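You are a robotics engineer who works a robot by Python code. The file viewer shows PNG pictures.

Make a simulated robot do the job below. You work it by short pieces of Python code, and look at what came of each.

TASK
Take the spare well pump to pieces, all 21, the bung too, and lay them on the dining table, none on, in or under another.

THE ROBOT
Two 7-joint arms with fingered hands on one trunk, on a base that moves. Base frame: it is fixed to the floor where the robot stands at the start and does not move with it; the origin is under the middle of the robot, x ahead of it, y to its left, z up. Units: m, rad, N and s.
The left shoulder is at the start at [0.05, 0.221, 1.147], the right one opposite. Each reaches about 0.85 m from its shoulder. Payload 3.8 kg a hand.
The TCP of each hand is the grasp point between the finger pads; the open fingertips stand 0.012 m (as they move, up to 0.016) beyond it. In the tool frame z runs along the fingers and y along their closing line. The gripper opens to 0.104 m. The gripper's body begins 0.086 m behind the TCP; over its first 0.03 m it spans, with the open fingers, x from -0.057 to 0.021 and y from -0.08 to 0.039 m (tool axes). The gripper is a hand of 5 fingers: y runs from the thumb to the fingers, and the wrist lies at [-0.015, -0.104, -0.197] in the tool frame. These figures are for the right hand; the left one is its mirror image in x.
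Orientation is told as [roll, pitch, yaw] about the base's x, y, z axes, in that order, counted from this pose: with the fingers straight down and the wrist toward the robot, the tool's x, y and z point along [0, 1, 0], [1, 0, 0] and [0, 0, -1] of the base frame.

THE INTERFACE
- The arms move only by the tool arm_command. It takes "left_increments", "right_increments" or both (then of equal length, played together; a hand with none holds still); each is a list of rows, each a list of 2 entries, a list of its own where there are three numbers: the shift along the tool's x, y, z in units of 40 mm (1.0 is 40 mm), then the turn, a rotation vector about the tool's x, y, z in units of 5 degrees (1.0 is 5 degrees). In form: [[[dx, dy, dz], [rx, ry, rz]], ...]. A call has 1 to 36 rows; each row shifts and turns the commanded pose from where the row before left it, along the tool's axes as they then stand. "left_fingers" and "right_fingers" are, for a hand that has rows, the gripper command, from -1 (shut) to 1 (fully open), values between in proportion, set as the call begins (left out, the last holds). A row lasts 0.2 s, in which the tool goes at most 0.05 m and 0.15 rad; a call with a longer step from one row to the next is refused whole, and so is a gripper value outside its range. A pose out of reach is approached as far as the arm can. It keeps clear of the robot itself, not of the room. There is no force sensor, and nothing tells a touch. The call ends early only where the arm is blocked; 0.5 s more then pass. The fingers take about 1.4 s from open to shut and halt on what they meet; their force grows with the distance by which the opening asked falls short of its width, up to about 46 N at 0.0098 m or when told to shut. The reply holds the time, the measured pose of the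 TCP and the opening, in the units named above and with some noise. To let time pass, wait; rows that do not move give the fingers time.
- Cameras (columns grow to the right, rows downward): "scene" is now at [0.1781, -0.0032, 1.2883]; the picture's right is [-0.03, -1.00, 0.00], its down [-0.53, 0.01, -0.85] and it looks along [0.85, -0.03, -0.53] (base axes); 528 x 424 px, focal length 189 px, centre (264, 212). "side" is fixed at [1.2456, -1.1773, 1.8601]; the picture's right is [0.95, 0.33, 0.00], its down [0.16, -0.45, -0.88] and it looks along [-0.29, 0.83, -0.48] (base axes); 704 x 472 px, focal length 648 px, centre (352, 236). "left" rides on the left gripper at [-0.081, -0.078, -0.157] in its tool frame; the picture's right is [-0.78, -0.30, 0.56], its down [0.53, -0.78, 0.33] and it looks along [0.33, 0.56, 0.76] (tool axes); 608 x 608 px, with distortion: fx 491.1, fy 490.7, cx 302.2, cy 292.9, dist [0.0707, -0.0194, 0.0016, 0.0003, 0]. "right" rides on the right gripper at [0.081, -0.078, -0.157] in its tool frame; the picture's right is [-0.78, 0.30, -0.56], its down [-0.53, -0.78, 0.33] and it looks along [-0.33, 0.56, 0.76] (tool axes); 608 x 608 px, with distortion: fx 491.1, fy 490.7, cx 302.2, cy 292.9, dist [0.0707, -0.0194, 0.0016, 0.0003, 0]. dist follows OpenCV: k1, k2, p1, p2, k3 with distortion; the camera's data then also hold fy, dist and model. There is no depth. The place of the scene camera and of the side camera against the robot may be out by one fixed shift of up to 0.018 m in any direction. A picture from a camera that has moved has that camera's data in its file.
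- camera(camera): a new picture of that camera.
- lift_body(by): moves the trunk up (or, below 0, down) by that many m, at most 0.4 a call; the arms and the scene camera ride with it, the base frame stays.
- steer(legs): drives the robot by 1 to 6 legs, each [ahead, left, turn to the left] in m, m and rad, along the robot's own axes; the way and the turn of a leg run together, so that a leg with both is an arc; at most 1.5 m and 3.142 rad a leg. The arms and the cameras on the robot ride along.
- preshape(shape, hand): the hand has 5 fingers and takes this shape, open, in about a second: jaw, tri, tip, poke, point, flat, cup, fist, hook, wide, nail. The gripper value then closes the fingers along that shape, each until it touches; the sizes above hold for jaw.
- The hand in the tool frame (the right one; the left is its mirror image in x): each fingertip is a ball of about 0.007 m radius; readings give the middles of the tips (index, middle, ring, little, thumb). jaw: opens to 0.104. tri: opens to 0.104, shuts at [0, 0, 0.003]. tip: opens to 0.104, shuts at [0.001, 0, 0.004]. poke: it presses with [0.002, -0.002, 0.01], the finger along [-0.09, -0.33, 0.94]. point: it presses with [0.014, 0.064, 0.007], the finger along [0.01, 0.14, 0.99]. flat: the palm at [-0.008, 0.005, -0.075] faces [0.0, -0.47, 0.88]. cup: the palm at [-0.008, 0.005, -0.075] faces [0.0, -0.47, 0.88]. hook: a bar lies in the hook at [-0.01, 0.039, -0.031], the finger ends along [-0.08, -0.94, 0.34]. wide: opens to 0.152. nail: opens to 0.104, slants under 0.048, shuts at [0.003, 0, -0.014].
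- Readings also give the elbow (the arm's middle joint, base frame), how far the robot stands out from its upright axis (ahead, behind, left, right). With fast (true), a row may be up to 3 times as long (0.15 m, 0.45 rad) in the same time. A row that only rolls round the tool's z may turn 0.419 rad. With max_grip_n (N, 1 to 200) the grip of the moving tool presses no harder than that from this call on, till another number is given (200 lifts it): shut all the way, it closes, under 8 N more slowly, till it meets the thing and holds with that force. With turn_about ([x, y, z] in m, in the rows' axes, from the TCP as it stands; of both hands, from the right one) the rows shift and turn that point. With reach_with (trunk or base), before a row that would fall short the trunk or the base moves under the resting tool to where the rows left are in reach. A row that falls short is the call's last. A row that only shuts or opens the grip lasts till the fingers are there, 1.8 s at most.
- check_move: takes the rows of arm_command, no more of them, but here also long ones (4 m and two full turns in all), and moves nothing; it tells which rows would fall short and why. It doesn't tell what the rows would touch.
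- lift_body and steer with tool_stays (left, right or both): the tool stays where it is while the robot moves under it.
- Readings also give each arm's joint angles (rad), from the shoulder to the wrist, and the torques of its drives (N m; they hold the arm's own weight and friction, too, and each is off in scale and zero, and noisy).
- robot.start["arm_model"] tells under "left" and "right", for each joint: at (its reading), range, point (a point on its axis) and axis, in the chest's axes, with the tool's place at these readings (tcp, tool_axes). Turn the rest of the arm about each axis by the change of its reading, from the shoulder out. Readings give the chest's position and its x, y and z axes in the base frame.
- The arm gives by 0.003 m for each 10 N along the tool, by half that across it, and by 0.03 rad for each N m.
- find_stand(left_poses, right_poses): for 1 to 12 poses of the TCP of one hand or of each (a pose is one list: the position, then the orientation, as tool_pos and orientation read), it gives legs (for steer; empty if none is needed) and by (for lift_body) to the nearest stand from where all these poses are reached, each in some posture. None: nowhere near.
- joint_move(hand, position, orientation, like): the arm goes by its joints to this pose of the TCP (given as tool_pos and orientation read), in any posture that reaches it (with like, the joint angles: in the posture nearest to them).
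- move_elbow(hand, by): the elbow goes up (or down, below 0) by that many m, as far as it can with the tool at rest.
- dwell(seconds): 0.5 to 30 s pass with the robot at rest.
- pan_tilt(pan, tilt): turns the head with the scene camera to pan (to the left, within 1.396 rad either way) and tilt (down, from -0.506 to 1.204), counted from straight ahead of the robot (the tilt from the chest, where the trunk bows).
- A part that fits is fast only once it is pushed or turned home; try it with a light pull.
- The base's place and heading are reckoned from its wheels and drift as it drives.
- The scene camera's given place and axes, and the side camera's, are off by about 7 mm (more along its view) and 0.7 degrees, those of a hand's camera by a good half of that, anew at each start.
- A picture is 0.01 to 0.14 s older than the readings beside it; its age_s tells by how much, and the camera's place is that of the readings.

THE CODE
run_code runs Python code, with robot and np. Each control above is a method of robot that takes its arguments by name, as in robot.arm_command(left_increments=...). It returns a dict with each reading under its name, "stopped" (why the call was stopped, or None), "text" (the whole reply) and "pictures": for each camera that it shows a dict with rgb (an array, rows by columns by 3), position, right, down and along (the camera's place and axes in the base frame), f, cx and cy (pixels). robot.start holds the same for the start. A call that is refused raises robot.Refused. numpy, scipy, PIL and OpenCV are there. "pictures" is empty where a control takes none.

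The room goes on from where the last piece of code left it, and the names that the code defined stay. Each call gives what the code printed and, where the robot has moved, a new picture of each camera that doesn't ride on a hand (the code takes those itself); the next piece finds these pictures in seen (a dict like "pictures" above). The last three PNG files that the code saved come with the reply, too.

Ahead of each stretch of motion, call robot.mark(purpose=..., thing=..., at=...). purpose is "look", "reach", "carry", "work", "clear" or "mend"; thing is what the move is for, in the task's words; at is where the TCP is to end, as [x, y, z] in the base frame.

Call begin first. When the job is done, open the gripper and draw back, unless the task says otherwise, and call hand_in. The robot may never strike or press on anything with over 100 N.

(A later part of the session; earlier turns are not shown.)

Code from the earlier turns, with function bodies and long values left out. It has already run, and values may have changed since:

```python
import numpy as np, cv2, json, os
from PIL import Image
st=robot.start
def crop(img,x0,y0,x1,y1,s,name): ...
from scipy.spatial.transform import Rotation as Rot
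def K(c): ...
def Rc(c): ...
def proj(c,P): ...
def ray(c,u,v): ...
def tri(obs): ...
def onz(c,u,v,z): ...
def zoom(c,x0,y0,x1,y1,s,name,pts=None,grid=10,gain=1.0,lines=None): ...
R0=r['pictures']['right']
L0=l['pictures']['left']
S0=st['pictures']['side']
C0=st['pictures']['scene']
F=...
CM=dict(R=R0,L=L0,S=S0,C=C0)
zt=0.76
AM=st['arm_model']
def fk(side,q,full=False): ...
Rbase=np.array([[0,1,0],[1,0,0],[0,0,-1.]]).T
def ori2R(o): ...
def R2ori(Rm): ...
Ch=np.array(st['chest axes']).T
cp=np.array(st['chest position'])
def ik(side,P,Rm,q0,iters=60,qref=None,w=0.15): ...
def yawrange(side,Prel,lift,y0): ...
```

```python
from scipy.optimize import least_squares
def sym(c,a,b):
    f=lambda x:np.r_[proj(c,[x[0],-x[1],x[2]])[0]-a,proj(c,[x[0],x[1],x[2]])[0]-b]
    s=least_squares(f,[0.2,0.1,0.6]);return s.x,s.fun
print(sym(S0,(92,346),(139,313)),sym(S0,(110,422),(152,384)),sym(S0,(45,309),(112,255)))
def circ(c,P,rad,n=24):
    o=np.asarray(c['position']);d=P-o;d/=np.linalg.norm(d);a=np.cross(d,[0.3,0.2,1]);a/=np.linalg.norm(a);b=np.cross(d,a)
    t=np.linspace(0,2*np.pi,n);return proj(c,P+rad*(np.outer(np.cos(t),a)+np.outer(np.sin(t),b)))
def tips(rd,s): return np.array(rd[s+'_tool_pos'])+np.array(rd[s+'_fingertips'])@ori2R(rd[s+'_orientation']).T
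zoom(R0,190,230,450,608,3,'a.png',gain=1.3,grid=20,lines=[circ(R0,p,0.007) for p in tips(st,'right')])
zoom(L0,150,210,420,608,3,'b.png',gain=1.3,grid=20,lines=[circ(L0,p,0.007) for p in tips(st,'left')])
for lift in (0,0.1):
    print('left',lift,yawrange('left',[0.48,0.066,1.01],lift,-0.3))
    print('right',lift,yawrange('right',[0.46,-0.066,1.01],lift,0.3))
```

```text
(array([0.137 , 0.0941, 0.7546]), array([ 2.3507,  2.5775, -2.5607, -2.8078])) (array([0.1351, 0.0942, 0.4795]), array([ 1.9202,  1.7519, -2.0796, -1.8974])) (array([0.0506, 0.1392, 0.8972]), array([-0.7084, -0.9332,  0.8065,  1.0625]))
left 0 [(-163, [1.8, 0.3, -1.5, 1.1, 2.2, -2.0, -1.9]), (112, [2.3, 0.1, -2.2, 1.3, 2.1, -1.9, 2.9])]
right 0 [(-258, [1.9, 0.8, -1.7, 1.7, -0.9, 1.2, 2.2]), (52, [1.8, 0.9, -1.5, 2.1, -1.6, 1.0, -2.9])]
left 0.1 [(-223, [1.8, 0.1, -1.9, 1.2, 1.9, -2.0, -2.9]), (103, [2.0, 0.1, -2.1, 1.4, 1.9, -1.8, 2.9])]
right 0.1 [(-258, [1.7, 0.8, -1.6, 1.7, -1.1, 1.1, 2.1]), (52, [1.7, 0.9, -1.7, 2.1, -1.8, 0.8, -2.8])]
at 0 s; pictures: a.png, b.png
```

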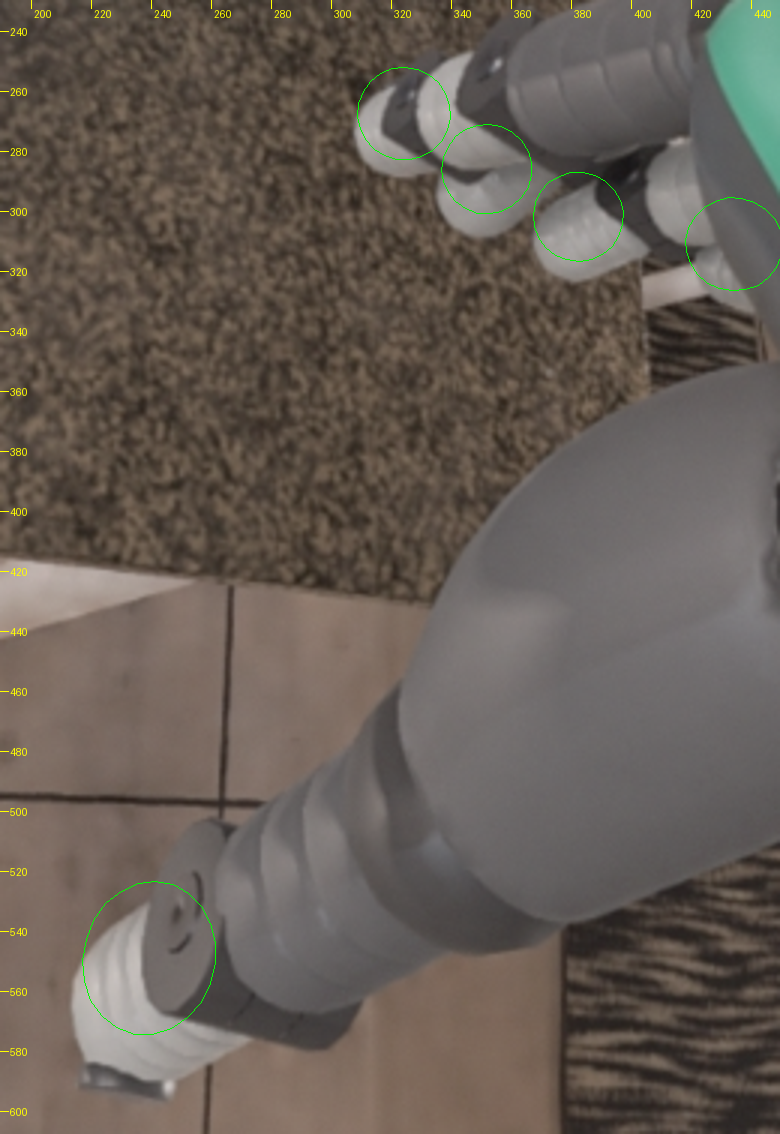

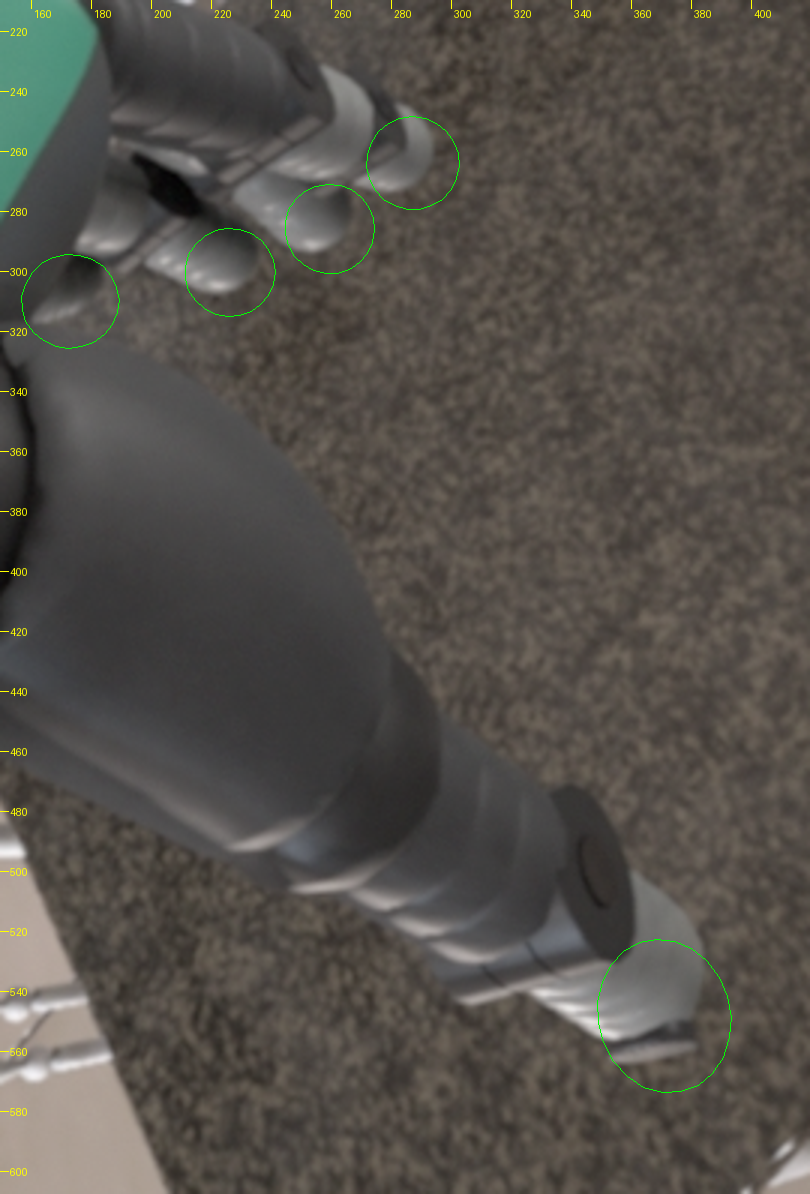

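```python
import pickle, time
LAST=dict(st)
def upd(r):
    global LAST
    LAST={**LAST,**{k:v for k,v in r.items() if k not in('pictures',)}}
    if r.get('stopped'): print('STOPPED:',r['stopped'])
    return r
def show(s):
    print('t',LAST['time'],s,'pos',LAST[s+'_tool_pos'],'ori',LAST[s+'_orientation'],'w',LAST[s+'_gripper_width'],'\n  tips',LAST[s+'_fingertips'],'\n  q',LAST[s+'_joint angles'],'tq',LAST[s+'_joint torques'])
PICS=[]
def snap(cam,tag=''):
    r=robot.camera(camera=cam);c=r['pictures'][cam];c['cam']=cam;c['tag']=tag;c['rd']=dict(LAST);PICS.append(c);return c
robot.mark(purpose='reach',thing='well pump',at=[0.742,-0.176,1.237])
r=upd(robot.steer(legs=[[0.25,-0.099,0.12]]))
print(r['text'])
a=snap('right','stand');b=snap('left','stand');print(robot.camera(camera='right').keys())
Image.fromarray(np.hstack([b['rgb'],a['rgb']])).save('a.png')
```

```text
time: 2.5
left_tool_pos: [0.645, 0.1802, 1.2859]
left_orientation: [0.001, 0.004, 0.118]
left_gripper_width: 0.1036
left_shape: jaw
left_fingertips: [[-0.0072, 0.0578, 0.0026], [0.011, 0.0586, 0.0047], [0.028, 0.0596, 0.0003], [0.0435, 0.0565, -0.0193], [-0.0003, -0.0587, 0.0019]]
left_joint angles: [2.147, 0.93, -0.979, 1.84, 1.557, -2.011, 0.867]
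left_joint torques: [10.44, -3.07, 5.64, -1.95, -0.52, 0.43, 0.08]
left_elbow: [0.4254, 0.3789, 1.2443]
right_tool_pos: [0.7492, -0.1803, 1.2371]
right_orientation: [0.002, 0.001, 0.117]
right_gripper_width: 0.1037
right_shape: jaw
right_fingertips: [[0.0054, 0.0577, 0.0031], [-0.0117, 0.0592, 0.004], [-0.0276, 0.0588, -0.0002], [-0.0432, 0.0567, -0.0185], [0.0001, -0.0588, 0.0017]]
right_joint angles: [1.895, 0.691, -0.883, 1.798, -1.857, 2.0, -2.222]
right_joint torques: [13.41, -0.35, 6.64, 0.03, -0.45, -0.45, 0.07]
right_elbow: [0.5873, -0.438, 1.2056]
trunk travel left (down, up): [-0.225, 0.231]
robot x, y, heading: [0.2608, -0.0822, 0.119]
stands out: [0.552, 0.386, 0.517, 0.47]
chest position: [0.2726, -0.0844, 1.1531]
chest axes: [[0.983, 0.1157, -0.1426], [-0.1168, 0.9932, 0.0012], [0.1418, 0.0154, 0.9898]]
head pan, tilt: [-0.028, 0.422]
dict_keys(['stopped', 'text', 'taken', 'pictures'])
at 3 s; pictures: scene, side, a.png
```

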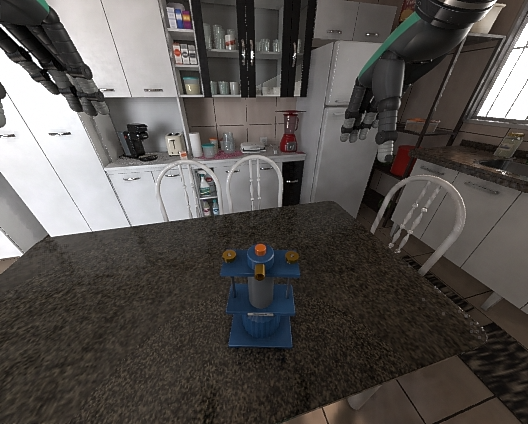

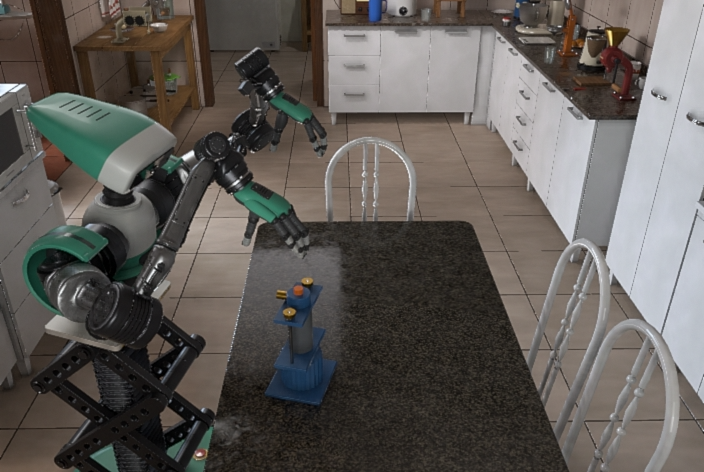

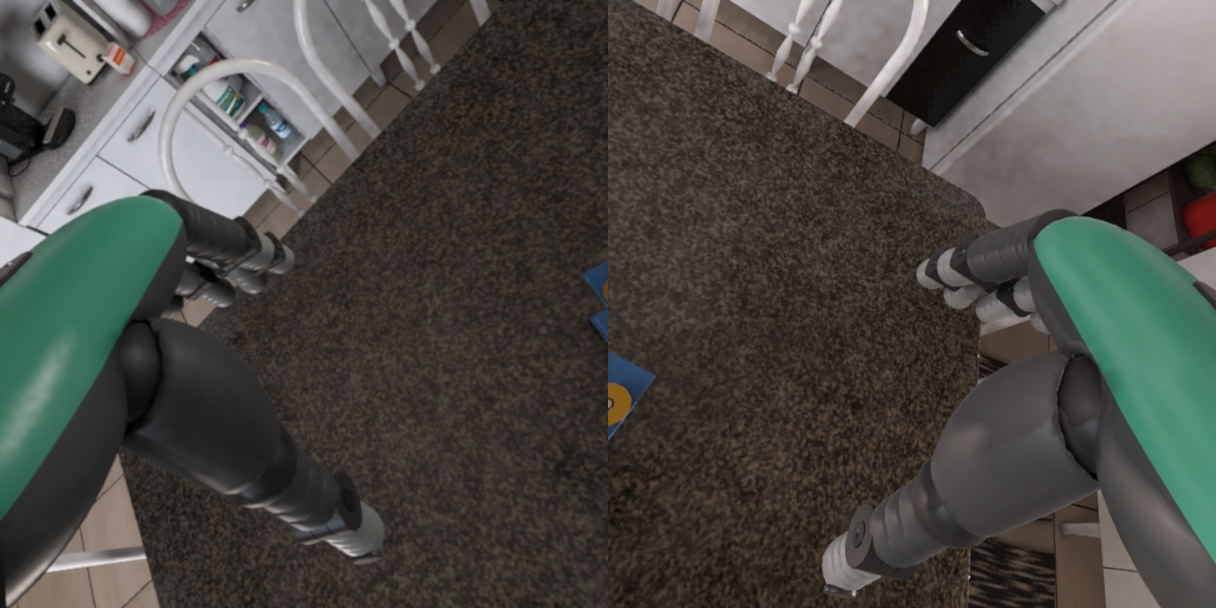

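```python
def pose(s): return np.array(LAST[s+'_tool_pos'],float),np.array(LAST[s+'_orientation'],float)
def plan(p0,o0,vias,v=0.042,w=0.135,blend=0.05,acc=0.016,vend=None,slow=None):
    """vias: list of (pos, ori or None). returns list of (p,o) one per row"""
    L=0.3
    X=[np.r_[p0,np.array(o0)*L]]
    for p,o in vias:
        X.append(np.r_[p,X[-1][3:] if o is None else np.array(o,float)*L])
    X=np.array(X);D=[X[0]]
    def seg(a,b): 
        n=max(2,int(np.linalg.norm(b-a)/0.0005));return [a+(b-a)*t for t in np.linspace(0,1,n)[1:]]
    cur=X[0]
    for i in range(1,len(X)-1):
        a=X[i-1]-X[i];b=X[i+1]-X[i];la=np.linalg.norm(a);lb=np.linalg.norm(b)
        bl=blend[i-1] if hasattr(blend,'__len__') else blend
        if la<1e-6 or lb<1e-6: continue
        A=X[i]+a/la*min(bl,la*0.5);B=X[i]+b/lb*min(bl,lb*0.5)
        D+=seg(cur,A)
        D+=[(1-t)**2*A+2*t*(1-t)*X[i]+t*t*B for t in np.linspace(0,1,100)[1:]];cur=B
    D+=seg(cur,X[-1]);D=np.array(D)
    d=np.diff(D,axis=0);ds=np.maximum(np.linalg.norm(d[:,:3],axis=1),np.linalg.norm(d[:,3:],axis=1)/L*v/w)+1e-9
    s=np.r_[0,np.cumsum(ds)];S=s[-1];sm=(s[1:]+s[:-1])/2
    vv=np.minimum(v,np.sqrt(2*acc*np.minimum(sm,S-sm)+0.002**2))
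    if slow is not None:
        (d0,v0),(d1,v1)=slow
        if d0>0: vv=np.minimum(vv,np.sqrt(v0**2+2*acc*np.maximum(0,sm-d0)))
        if d1>0: vv=np.minimum(vv,np.sqrt(v1**2+2*acc*np.maximum(0,S-sm-d1)))
    t=np.r_[0,np.cumsum(ds/vv)];n=max(1,int(np.ceil(t[-1])))
    tt=np.linspace(0,t[-1],n+1)[1:]
    Y=np.array([np.interp(tt,t,D[:,k]) for k in range(6)]).T
    return [(y[:3],y[3:]/L) for y in Y]
def torows(p0,o0,P):
    rows=[];p=np.array(p0);Rm=ori2R(o0)
    for pn,on in P:
        Rn=ori2R(on)
        rows.append([(Rm.T@(pn-p)/0.04).round(5).tolist(),(np.degrees(Rot.from_matrix(Rm.T@Rn).as_rotvec())/5).round(5).tolist()]);p=pn;Rm=Rn
    return rows
def w2g(w,full=0.104): return float(np.clip(2*w/full-1,-1,1))
def mkrows(s,vias,**k):
    p0,o0=pose(s)
    ys=[o[2] for p,o in vias if o is not None]
    return torows(p0,o0,plan(p0,o0,vias,**k))
def check(s,rows):
    r=robot.check_move(**{s+'_increments':rows[:36]});return r['text']
def run(s,rows,width=None,g=None,force=None,**kw):
    for i in range(0,len(rows),36):
        a={s+'_increments':rows[i:i+36]}
        if width is not None: a[s+'_fingers']=w2g(width)
        if g is not None: a[s+'_fingers']=g
        if force is not None: a['max_grip_n']=force
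        r=upd(robot.arm_command(**a,**kw))
        if r.get('stopped'): break
    return r
def go(s,vias,width=None,g=None,force=None,**k):
    rows=mkrows(s,vias,**k);r=run(s,rows,width,g,force)
    e=np.array(LAST[s+'_tool_pos'])-np.array(vias[-1][0])
    if np.linalg.norm(e)>0.003: print('pos error',e)
    return r
Z=[[0,0,0],[0,0,0]]
robot.mark(purpose='reach',thing='bung',at=[0.72,-0.027,1.03])
r=upd(robot.preshape(shape='tri',hand='right'));show('right')
snap('right','tri open')
rows=mkrows('right',[([0.70,-0.065,1.16],[0,0,0.25])]);print(len(rows),check('right',rows))
r=run('right',rows,width=0.055);print(r['text'])
a=snap('right','in1')
zoom(a,0,0,608,608,2,'a.png',grid=20)
```

```text
t 3.4 right pos [0.746, -0.1776, 1.2369] ori [0.001, 0.0, 0.117] w 0.102 
  tips [[0.009, 0.0573, 0.0038], [-0.0092, 0.0596, 0.0048], [-0.0253, -0.0069, -0.0522], [-0.037, -0.0092, -0.0575], [0.0001, -0.0588, 0.0017]] 
  q [1.894, 0.691, -0.883, 1.798, -1.857, 2.0, -2.22] tq [13.15, -0.89, 6.43, -0.48, -0.51, -0.51, 0.04]
6 every row is in reach
right fingertips at the last pose, as now bent (base frame): [[0.755, -0.043, 1.158], [0.761, -0.06, 1.157], [0.701, -0.092, 1.213], [0.702, -0.104, 1.218], [0.644, -0.081, 1.159]]
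time: 5.3
left_tool_pos: [0.6423, 0.182, 1.2855]
left_orientation: [0.001, 0.001, 0.117]
left_gripper_width: 0.1036
left_shape: jaw
left_fingertips: [[-0.0072, 0.0578, 0.0026], [0.011, 0.0586, 0.0047], [0.028, 0.0596, 0.0003], [0.0435, 0.0565, -0.0193], [-0.0003, -0.0587, 0.0019]]
left_joint angles: [2.152, 0.937, -0.991, 1.843, 1.562, -2.002, 0.869]
left_joint torques: [9.74, -2.79, 5.46, -1.79, -0.51, 0.54, 0.09]
left_elbow: [0.4263, 0.3812, 1.2464]
right_tool_pos: [0.7008, -0.0652, 1.1601]
right_orientation: [-0.003, 0.001, 0.25]
right_gripper_width: 0.0544
right_shape: tri
right_fingertips: [[0.0085, 0.0335, 0.0041], [-0.0084, 0.0343, 0.0032], [-0.025, -0.0072, -0.0553], [-0.0359, -0.0075, -0.0623], [0.0007, -0.0353, 0.0039]]
right_joint angles: [1.993, 0.593, -1.21, 1.976, -1.768, 1.749, -1.948]
right_joint torques: [12.3, 0.61, 7.55, -1.6, -0.6, -0.26, 0.0]
right_elbow: [0.5919, -0.4077, 1.2292]
right joints allow a turn about the tool's z of: [2.094, -0.873]
trunk travel left (down, up): [-0.225, 0.231]
robot x, y, heading: [0.2603, -0.0822, 0.119]
stands out: [0.511, 0.386, 0.519, 0.429]
chest position: [0.2695, -0.0828, 1.1536]
chest axes: [[0.9834, 0.1154, -0.1399], [-0.1166, 0.9932, 0.0], [0.139, 0.0163, 0.9902]]
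head pan, tilt: [-0.028, 0.422]
at 5 s; pictures: scene, side, a.png
```

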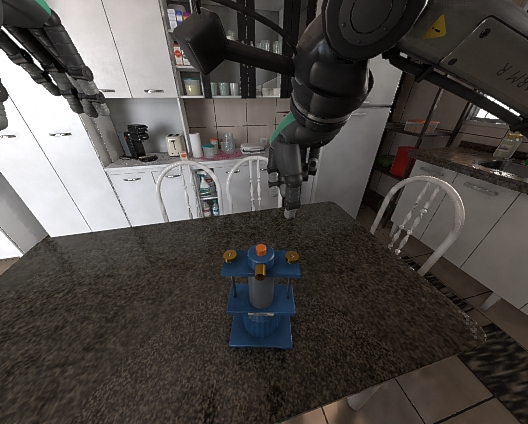

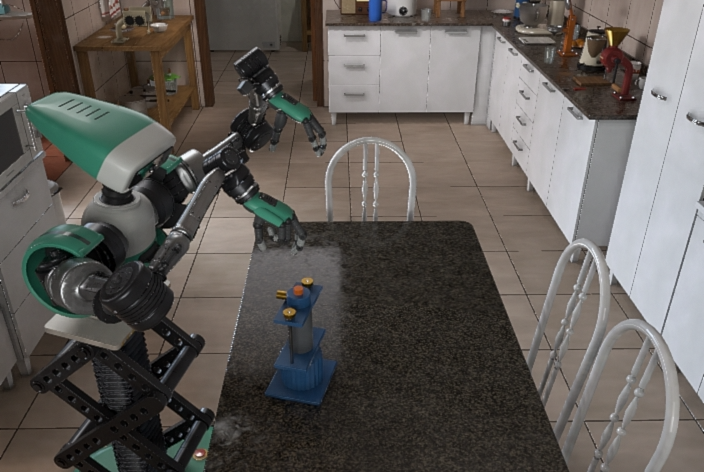

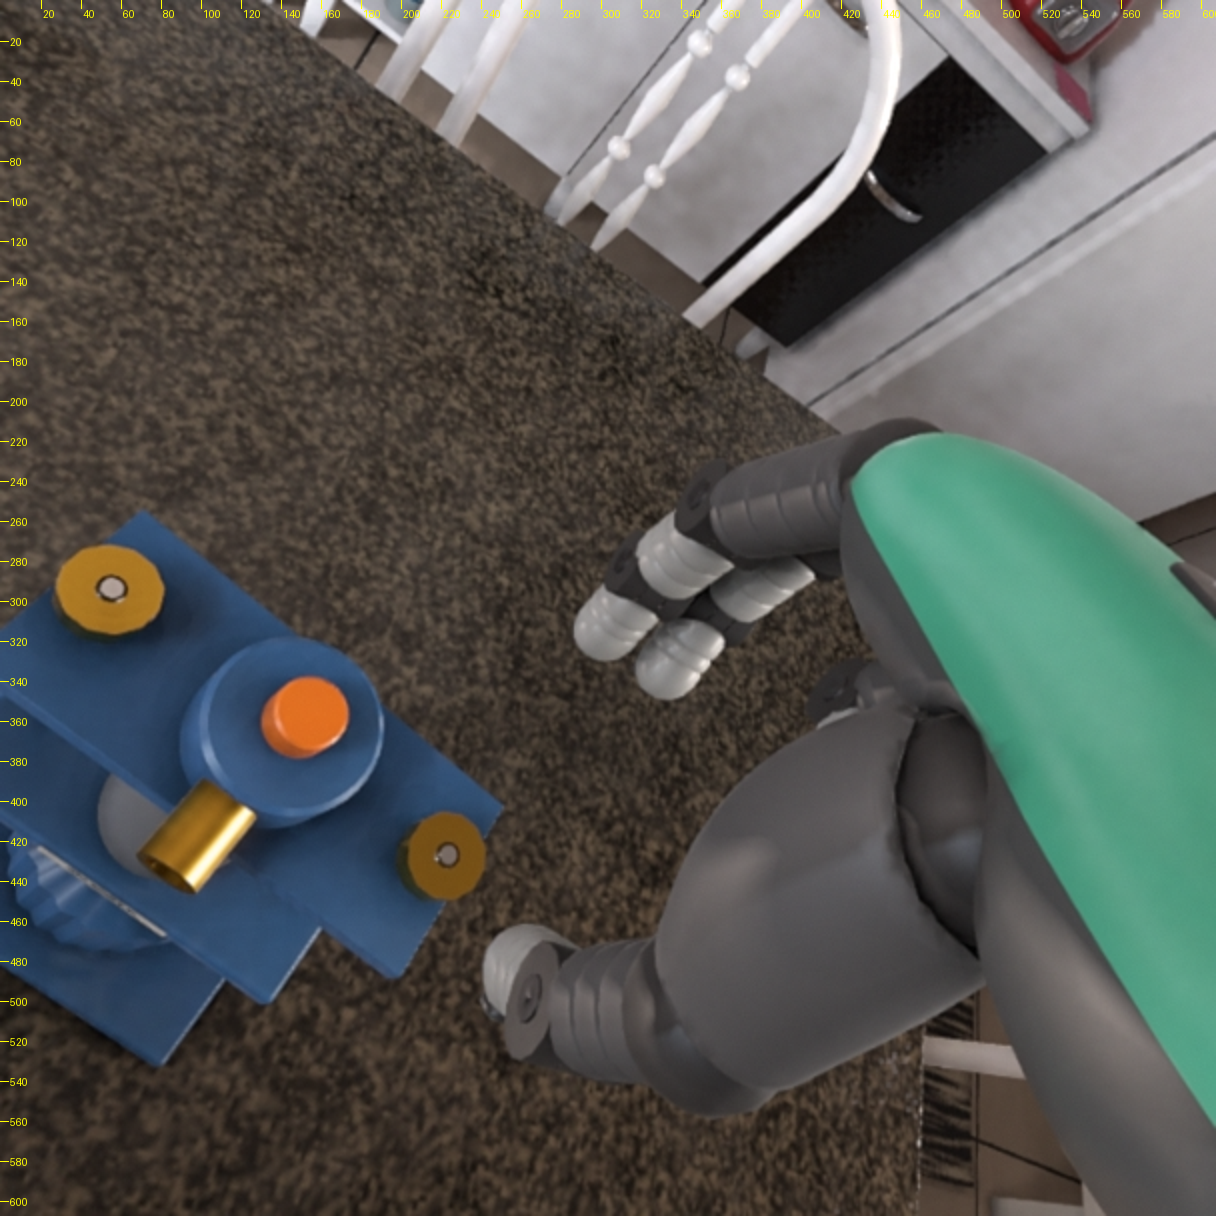

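```python
r=go('right',[([0.718,-0.03,1.075],[0,0,-0.25])],width=0.048);show('right')
a=snap('right','in2')
zoom(a,0,0,608,608,2,'a.png',grid=20)
```

```text
t 7.1 right pos [0.7179, -0.0315, 1.0764] ori [0.0, -0.005, -0.249] w 0.0485 
  tips [[0.007, 0.0314, 0.0035], [-0.0091, 0.0309, 0.004], [-0.025, -0.0072, -0.0553], [-0.0366, -0.0088, -0.0622], [0.0001, -0.0311, 0.0031]] 
  q [2.119, 0.384, -1.583, 1.89, -1.799, 1.763, -1.337] tq [12.88, 1.81, 8.05, -1.46, -0.68, 0.16, 0.0]
at 7 s; pictures: scene, side, a.png
```

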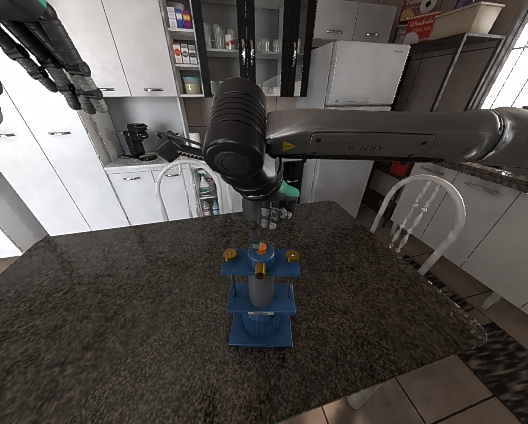

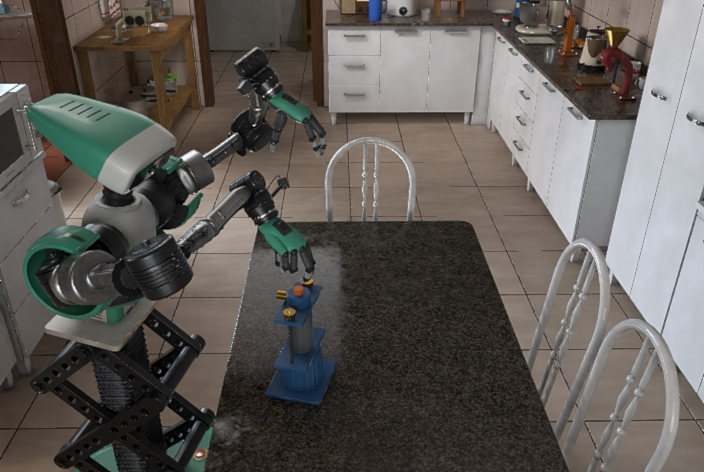

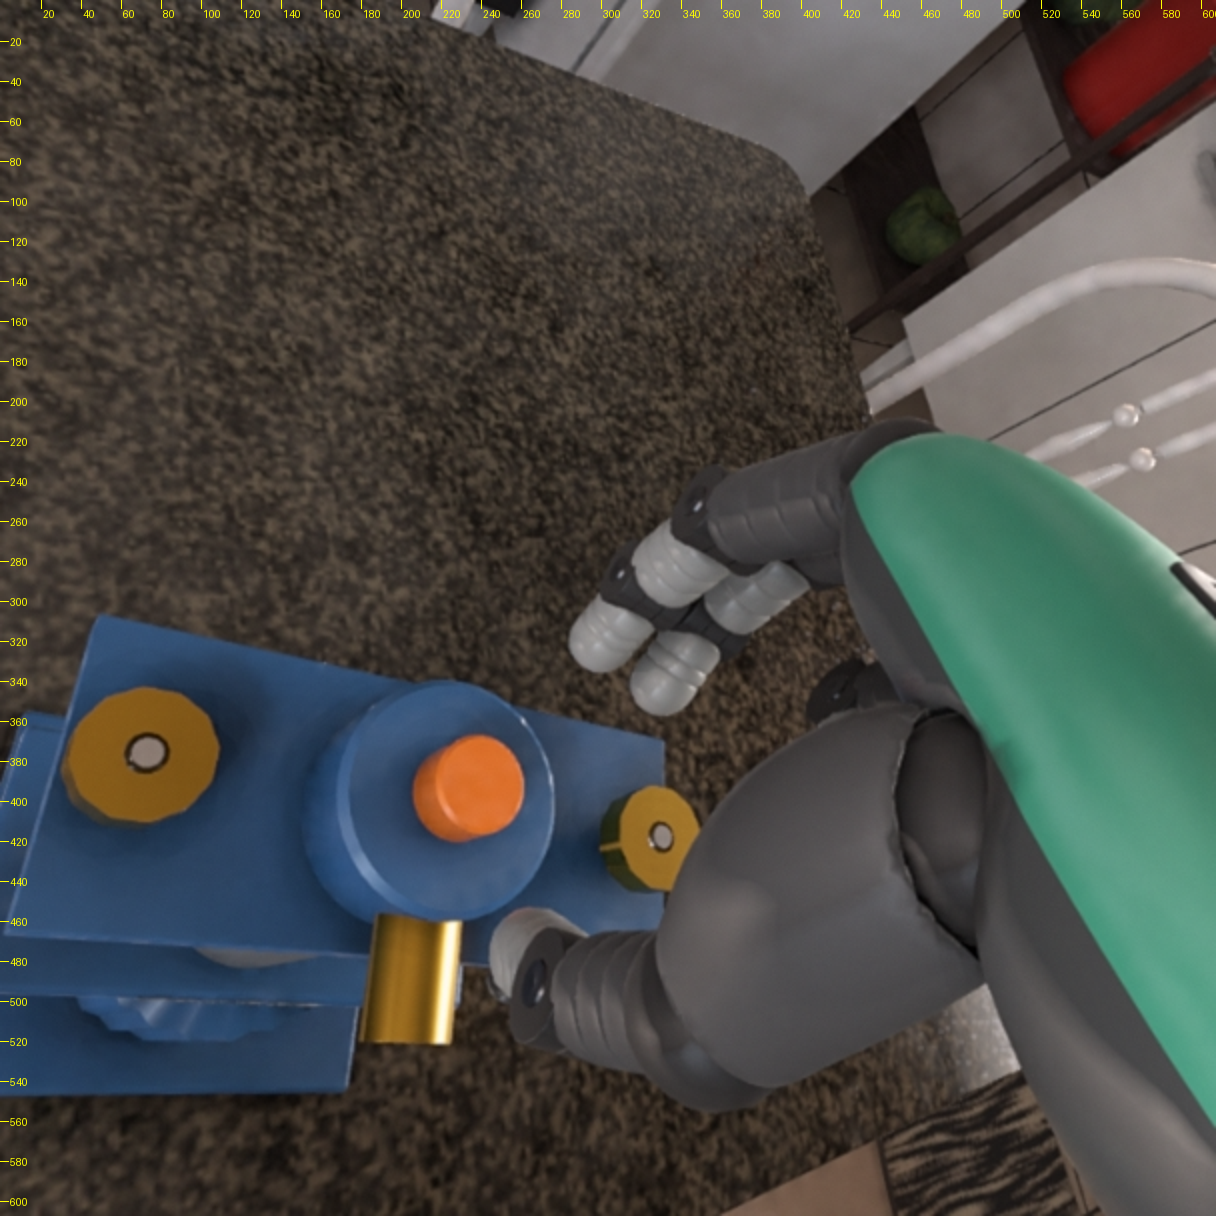

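```python
DX={'right':np.zeros(6),'left':np.zeros(6),'scene':np.zeros(6),'side':np.zeros(6)}
def corr(c,dx=None,dp=None):
    if dx is None: dx=DX[c['cam']]
    M=Rc(c);p=np.asarray(c['position'])+M.T@dx[:3];M=Rot.from_rotvec(dx[3:]).as_matrix().T@M
    if dp is None: dp=c.get('dp')
    if dp is not None:
        piv=np.asarray(c['position'])+0.12*Rc(c)[2]
        Q=Rot.from_rotvec(dp[3:]).as_matrix();p=piv+Q@(p-piv)+dp[:3];M=M@Q.T
    d={k:v for k,v in c.items() if k!='dp'};d.update(position=p,right=M[0],down=M[1],along=M[2],cam='none');return d
DX['none']=np.zeros(6)
def rays(c,uv):
    x=cv2.undistortPoints(np.asarray(uv,float).reshape(-1,1,2),K(c),np.asarray(c.get('dist',np.zeros(5)),float)).reshape(-1,2)
    d=np.c_[x,np.ones(len(x))]@Rc(c);return d/np.linalg.norm(d,axis=1)[:,None]
def onzs(c,uv,z):
    d=rays(c,uv);o=np.asarray(c['position']);return o+d*((z-o[2])/d[:,2])[:,None]
def ortho(c,z,x0=0.45,x1=1.3,y0=-0.55,y1=0.65,res=0.0015,color=False):
    xs=np.arange(x1,x0,-res);ys=np.arange(y1,y0,-res);X,Y=np.meshgrid(xs,ys,indexing='ij')
    Q=(np.c_[X.ravel(),Y.ravel(),np.full(X.size,z)]-c['position'])@Rc(c).T
    ok=Q[:,2]>0.02;x=Q[:,0]/np.where(ok,Q[:,2],1);y=Q[:,1]/np.where(ok,Q[:,2],1);r2=x*x+y*y
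    k=np.asarray(c.get('dist',np.zeros(5)));f=1+k[0]*r2+k[1]*r2*r2
    u=(x*f+2*k[2]*x*y+k[3]*(r2+2*x*x))*c['f']+c['cx'];v=(y*f+k[2]*(r2+2*y*y)+2*k[3]*x*y)*c.get('fy',c['f'])+c['cy']
    H,W=c['rgb'].shape[:2];ok&=(u>1)&(u<W-2)&(v>1)&(v<H-2)&((r2<1.0)|('dist' not in c))
    u=np.where(ok,u,-9).reshape(X.shape).astype(np.float32);v=np.where(ok,v,-9).reshape(X.shape).astype(np.float32)
    src=c['rgb'] if color else cv2.cvtColor(c['rgb'],cv2.COLOR_RGB2GRAY).astype(np.float32)
    return cv2.remap(src,u,v,cv2.INTER_CUBIC),ok.reshape(X.shape),xs,ys
def tmatch(ca,cb,z,srch=16,hp=16,step=28,thr=0.62):
    a=corr(ca);b=corr(cb);A,ma,xs,ys=ortho(a,z);B,mb,_,_=ortho(b,z)
    def hpf(I):
        I=cv2.GaussianBlur(I,(0,0),0.9);return I-cv2.GaussianBlur(I,(0,0),4)
    A=hpf(A);B=hpf(B);out=[];m=hp+srch
    for i in range(m,len(xs)-m,step):
        for j in range(m,len(ys)-m,step):
            if not(ma[i-hp:i+hp+1,j-hp:j+hp+1].all() and mb[i-hp-4:i+hp+5,j-hp-4:j+hp+5].all()):continue
            T=A[i-hp:i+hp+1,j-hp:j+hp+1]
            if T.std()<1.0 or np.abs(T).max()>6*T.std() or T.std()>12: continue
            n=cv2.matchTemplate(B[i-m:i+m+1,j-m:j+m+1],T,cv2.TM_CCOEFF_NORMED);k=np.unravel_index(n.argmax(),n.shape)
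            if n[k]<thr or min(k)==0 or max(k)==2*srch: continue
            n2=n.copy();n2[max(0,k[0]-4):k[0]+5,max(0,k[1]-4):k[1]+5]=0
            if n2.max()>0.75*n[k]:continue
            sp=lambda l,c,r:(l-r)/(2*(l-2*c+r))
            di=k[0]-srch+sp(n[k[0]-1,k[1]],n[k],n[k[0]+1,k[1]]);dj=k[1]-srch+sp(n[k[0],k[1]-1],n[k],n[k[0],k[1]+1])
            out.append([xs[i],ys[j],xs[i]-di*0.0015,ys[j]-dj*0.0015])
    out=np.array(out).reshape(-1,4)
    if len(out)==0: return np.zeros((0,2)),np.zeros((0,2)),out
    zz=np.full(len(out),z)
    return proj(a,np.c_[out[:,:2],zz]),proj(b,np.c_[out[:,2:],zz]),out
R0['cam']='right';L0['cam']='left';R0['tag']='R0';L0['tag']='L0';R0['rd']=st;L0['rd']=st
def P_(tag,cam='right'): return [c for c in PICS if c['tag']==tag and c['cam']==cam][-1]
V=[R0,P_('tri open'),P_('in1'),P_('in2')]
TM={}
for i in range(4):
    for j in range(i+1,4):
        ua,ub,o=tmatch(V[i],V[j],0.76);TM[(V[i]['tag'],V[j]['tag'])]=(ua,ub)
        print(i,j,len(o),np.median(o[:,2:]-o[:,:2],axis=0) if len(o) else '',np.std(o[:,2:]-o[:,:2],axis=0) if len(o) else '')
zoom(V[2],0,240,270,540,4,'a.png',grid=20,gain=1.3)
zoom(V[3],0,270,380,560,3.5,'b.png',grid=20,gain=1.3)
```

```text
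0 1 113 [ 0.0027 -0.0035] [0.0009 0.0007]
0 2 74 [ 0.0056 -0.004 ] [0.0015 0.0009]
0 3 83 [ 0.0028 -0.0016] [0.0006 0.0004]
1 2 78 [ 0.0019 -0.0004] [0.0007 0.0005]
1 3 78 [-0.0004  0.0021] [0.0004 0.0004]
2 3 56 [-0.0026  0.0026] [0.0006 0.0006]
at 7 s; pictures: a.png, b.png
```

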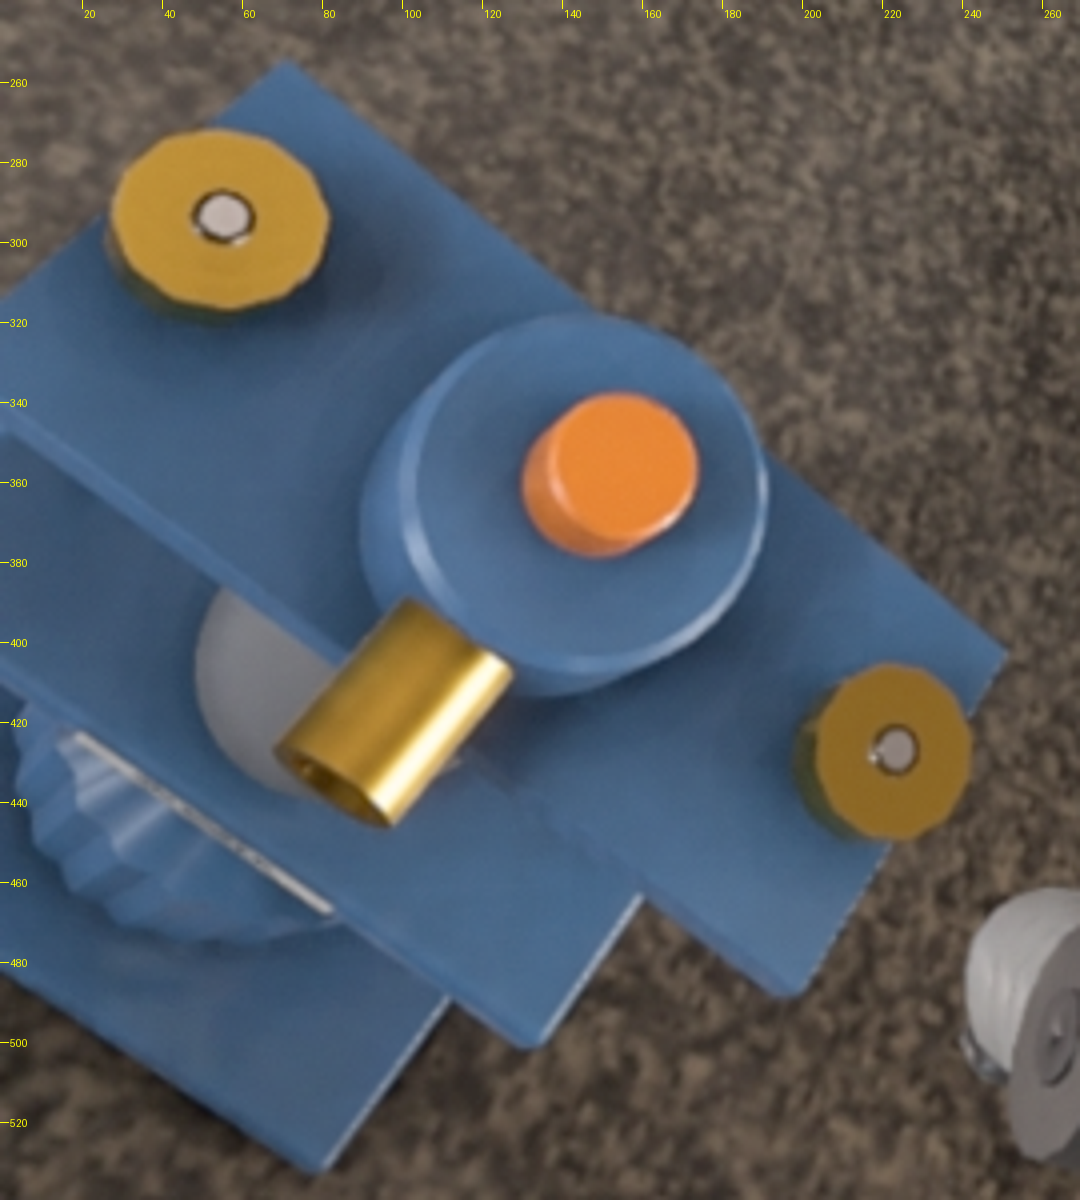

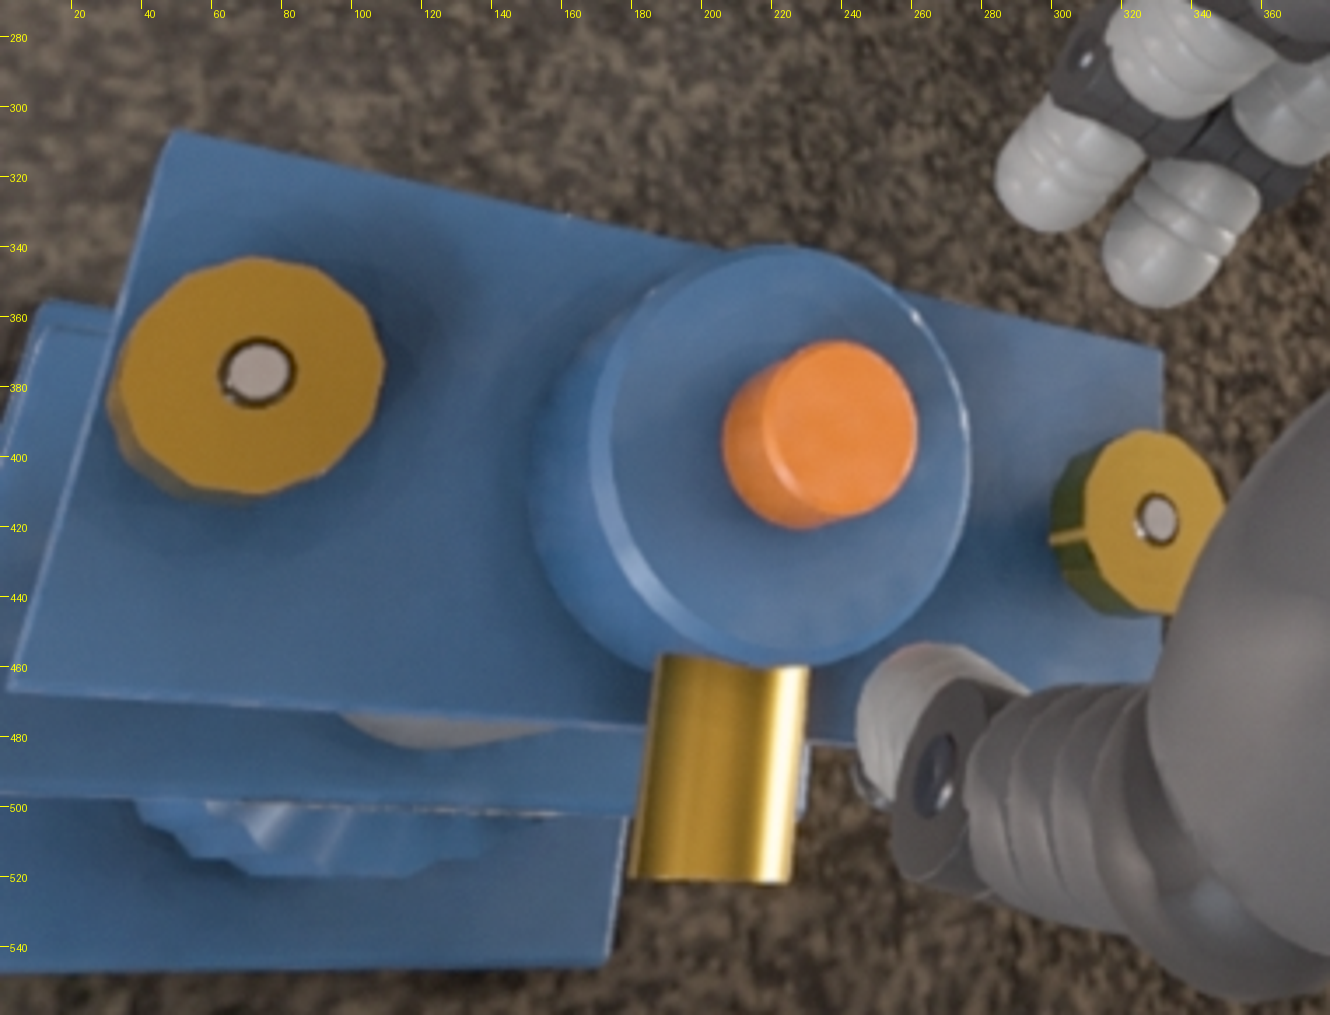

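```python
OBS={'R0':{k:v['R'] for k,v in F.items() if 'R' in v},
'in1':dict(nutL=(55.5,293.25),nutR=(223.75,426.75),bung=(155.25,356),headFL=(71,254.5),headFR=(251.5,402.75),baseNR=(79,532),flNR=(133.2,501.5)),
'in2':dict(nutL=(73.5,375.5),nutR=(330.6,417.8),bung=(239.5,391.8),headFL=(49.2,306.6),headFR=(331.5,369.5),headNL=(2.1,466),baseNR=(172.9,543.8))}
TIP={'in1':{0:(301.5,315),1:(332.5,334.5)},'in2':{0:(299.5,320.4),1:(330.4,341.8)}}
def BA(V,TM,OBS,TIP,tipsig=2.0,verbose=True,zfix=None):
    tags=[v['tag'] for v in V];cams=sorted({v['cam'] for v in V})
    cnt={}
    for t in tags:
        for k in OBS.get(t,{}):cnt[k]=cnt.get(k,0)+1
    names=[k for k in cnt if cnt[k]>1]
    X0=[tri([(corr(v),*OBS[v['tag']][k]) for v in V if k in OBS.get(v['tag'],{})])[0] for k in names]
    nc=len(cams)*6
    x0=np.r_[np.zeros(nc),0.76,np.zeros(3),np.zeros(6*len(V)),np.ravel(X0)]
    def unpack(x):
        dx={c:x[6*i:6*i+6] for i,c in enumerate(cams)};z=x[nc];od=x[nc+1:nc+4];dp=x[nc+4:nc+4+6*len(V)].reshape(-1,6);X=x[nc+4+6*len(V):].reshape(-1,3)
        cs={}
        for v,d in zip(V,dp):
            c=corr(v,dx[v['cam']],d)
            if v['tag'] in('R0','L0'):
                Q=Rot.from_rotvec([0,0,od[2]]).as_matrix();c['position']=Q@c['position']+[od[0],od[1],0]
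                for k in('right','down','along'):c[k]=Q@c[k]
            cs[v['tag']]=c
        return dx,z,od,dp,X,cs
    def res(x,parts=False):
        dx,z,od,dp,X,cs=unpack(x);r={}
        r['prior']=np.concatenate([d/np.r_[[0.003]*3,[0.006]*3] for d in dx.values()]+[od/[0.005,0.005,0.006]])
        r['pose']=(dp/np.r_[[0.0005]*3,[0.0015]*3]).ravel()
        t=[]
        for (a,b),(ua,ub) in TM.items():
            if a in cs and b in cs and len(ua): t.append(((proj(cs[b],onzs(cs[a],ua,z))-ub)/0.6).ravel())
        r['tex']=np.concatenate(t) if t else np.zeros(0)
        r['feat']=np.concatenate([(proj(cs[t],X[i])[0]-OBS[t][k])/(0.4 if k[:3] in('nut','bun') else 1.2) for i,k in enumerate(names) for t in tags if k in OBS.get(t,{})]+[np.zeros(0)])
        tt=[]
        for v in V:
            for i,uv in TIP.get(v['tag'],{}).items():
                tt.append((proj(corr(v,dx[v['cam']],np.zeros(6)),tips(v['rd'],v['cam'])[i])[0]-uv)/tipsig)
        r['tip']=np.concatenate(tt) if tt else np.zeros(0)
        if zfix: r['z']=np.array([(z-zfix[0])/zfix[1]])
        return r if parts else np.concatenate(list(r.values()))
    s=least_squares(res,x0,loss='soft_l1',f_scale=2.0,x_scale=0.001)
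    dx,z,od,dp,X,cs=unpack(s.x);sd=np.sqrt(np.diag(np.linalg.inv(s.jac.T@s.jac)))
    if verbose:
        for i,c in enumerate(cams):print(c,dx[c],'sd',sd[6*i:6*i+6])
        print('z',round(z,4),round(sd[nc],4),'od',od);print({k:round(float(np.sqrt(np.mean(v**2))),2) for k,v in res(s.x,True).items() if len(v)});print('tip',res(s.x,True)['tip']*tipsig)
        for i,k in enumerate(names):print(k,X[i],sd[nc+4+6*len(V)+3*i:][:3])
    return dx,z,dict(zip(names,X)),cs,dp
o=BA(V,TM,OBS,TIP,tipsig=200)
o=BA(V,TM,OBS,TIP)
```

```text
right [ 0.0006 -0.0013  0.0009  0.003  -0.0033  0.0017] sd [0.0021 0.0018 0.0026 0.0028 0.0018 0.0032]
z 0.7603 0.0037 od [ 0.0029  0.0004 -0.0036]
{'prior': 0.43, 'pose': 0.41, 'tex': 0.16, 'feat': 0.33, 'tip': 0.02}
tip [-0.7605 -1.8998  0.1523 -3.2626  6.7546 -2.6732  3.792  -3.4041]
nutL [0.7196 0.0397 1.0134] [0.0015 0.0015 0.0034]
nutR [ 0.7294 -0.0916  1.0133] [0.0015 0.0014 0.0033]
bung [ 0.7241 -0.0258  1.0339] [0.0015 0.0014 0.0033]
headNL [0.6846 0.0511 0.9921] [0.0017 0.0016 0.0038]
headFL [0.7522 0.0561 0.9944] [0.0018 0.0015 0.0039]
headFR [ 0.7639 -0.1028  0.9953] [0.0018 0.0017 0.0038]
flNR [ 0.69   -0.1076  0.8701] [0.0021 0.0018 0.0056]
baseNR [ 0.6619 -0.1084  0.7716] [0.0018 0.0019 0.0051]
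right [ 0.0015 -0.0024  0.0003  0.0031 -0.0032  0.0015] sd [0.0006 0.0007 0.0021 0.0028 0.0018 0.0032]
z 0.7621 0.0021 od [ 0.003   0.0005 -0.0037]
{'prior': 0.5, 'pose': 0.42, 'tex': 0.16, 'feat': 0.33, 'tip': 1.08}
tip [-2.9782  0.7958 -2.1115 -0.6769  4.498   0.0357  1.5014 -0.8147]
nutL [0.7203 0.0398 1.0151] [0.0011 0.001  0.0018]
nutR [ 0.7302 -0.0914  1.015 ] [0.0011 0.0009 0.0017]
bung [ 0.7248 -0.0257  1.0356] [0.0011 0.0009 0.0017]
headNL [0.6853 0.0511 0.9938] [0.0013 0.0012 0.0025]
headFL [0.7529 0.0562 0.9961] [0.0015 0.0011 0.0027]
headFR [ 0.7646 -0.1026  0.9969] [0.0015 0.0013 0.0025]
flNR [ 0.6908 -0.1075  0.8719] [0.0018 0.0015 0.0048]
baseNR [ 0.6628 -0.1083  0.7734] [0.0014 0.0015 0.0041]
at 7 s; pictures: none, as the robot has not moved
```

```python
DX['right']=o[0]['right'];ZT=o[1];PT=o[2];CS=o[3]
def ring(c,ctr,z,rad,n=60):
    t=np.linspace(0,2*np.pi,n);return proj(c,np.c_[ctr[0]+rad*np.cos(t),ctr[1]+rad*np.sin(t),np.full(n,z)])
AX=(PT['nutL'][:2]+PT['nutR'][:2])/2;print(AX,np.linalg.norm(PT['nutL']-PT['nutR']))
model=[(AX,1.0355,0.011),(AX,1.0235,0.011),(AX,1.0225,0.028),(AX,0.996,0.028),(PT['nutL'],1.015,0.015),(PT['nutL'],1.005,0.015),(PT['nutR'],1.015,0.015),(PT['nutR'],1.005,0.015),(AX,0.871,0.032)]
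zoom(CS['in2'],0,270,380,560,3.5,'a.png',grid=20,gain=1.3,lines=[ring(CS['in2'],*m) for m in model])
zoom(CS['R0'],0,55,230,260,5.5,'b.png',grid=20,gain=1.3,lines=[ring(CS['R0'],*m) for m in model])
```

```text
[ 0.7252 -0.0258] 0.1315463013665899
at 7 s; pictures: a.png, b.png
```

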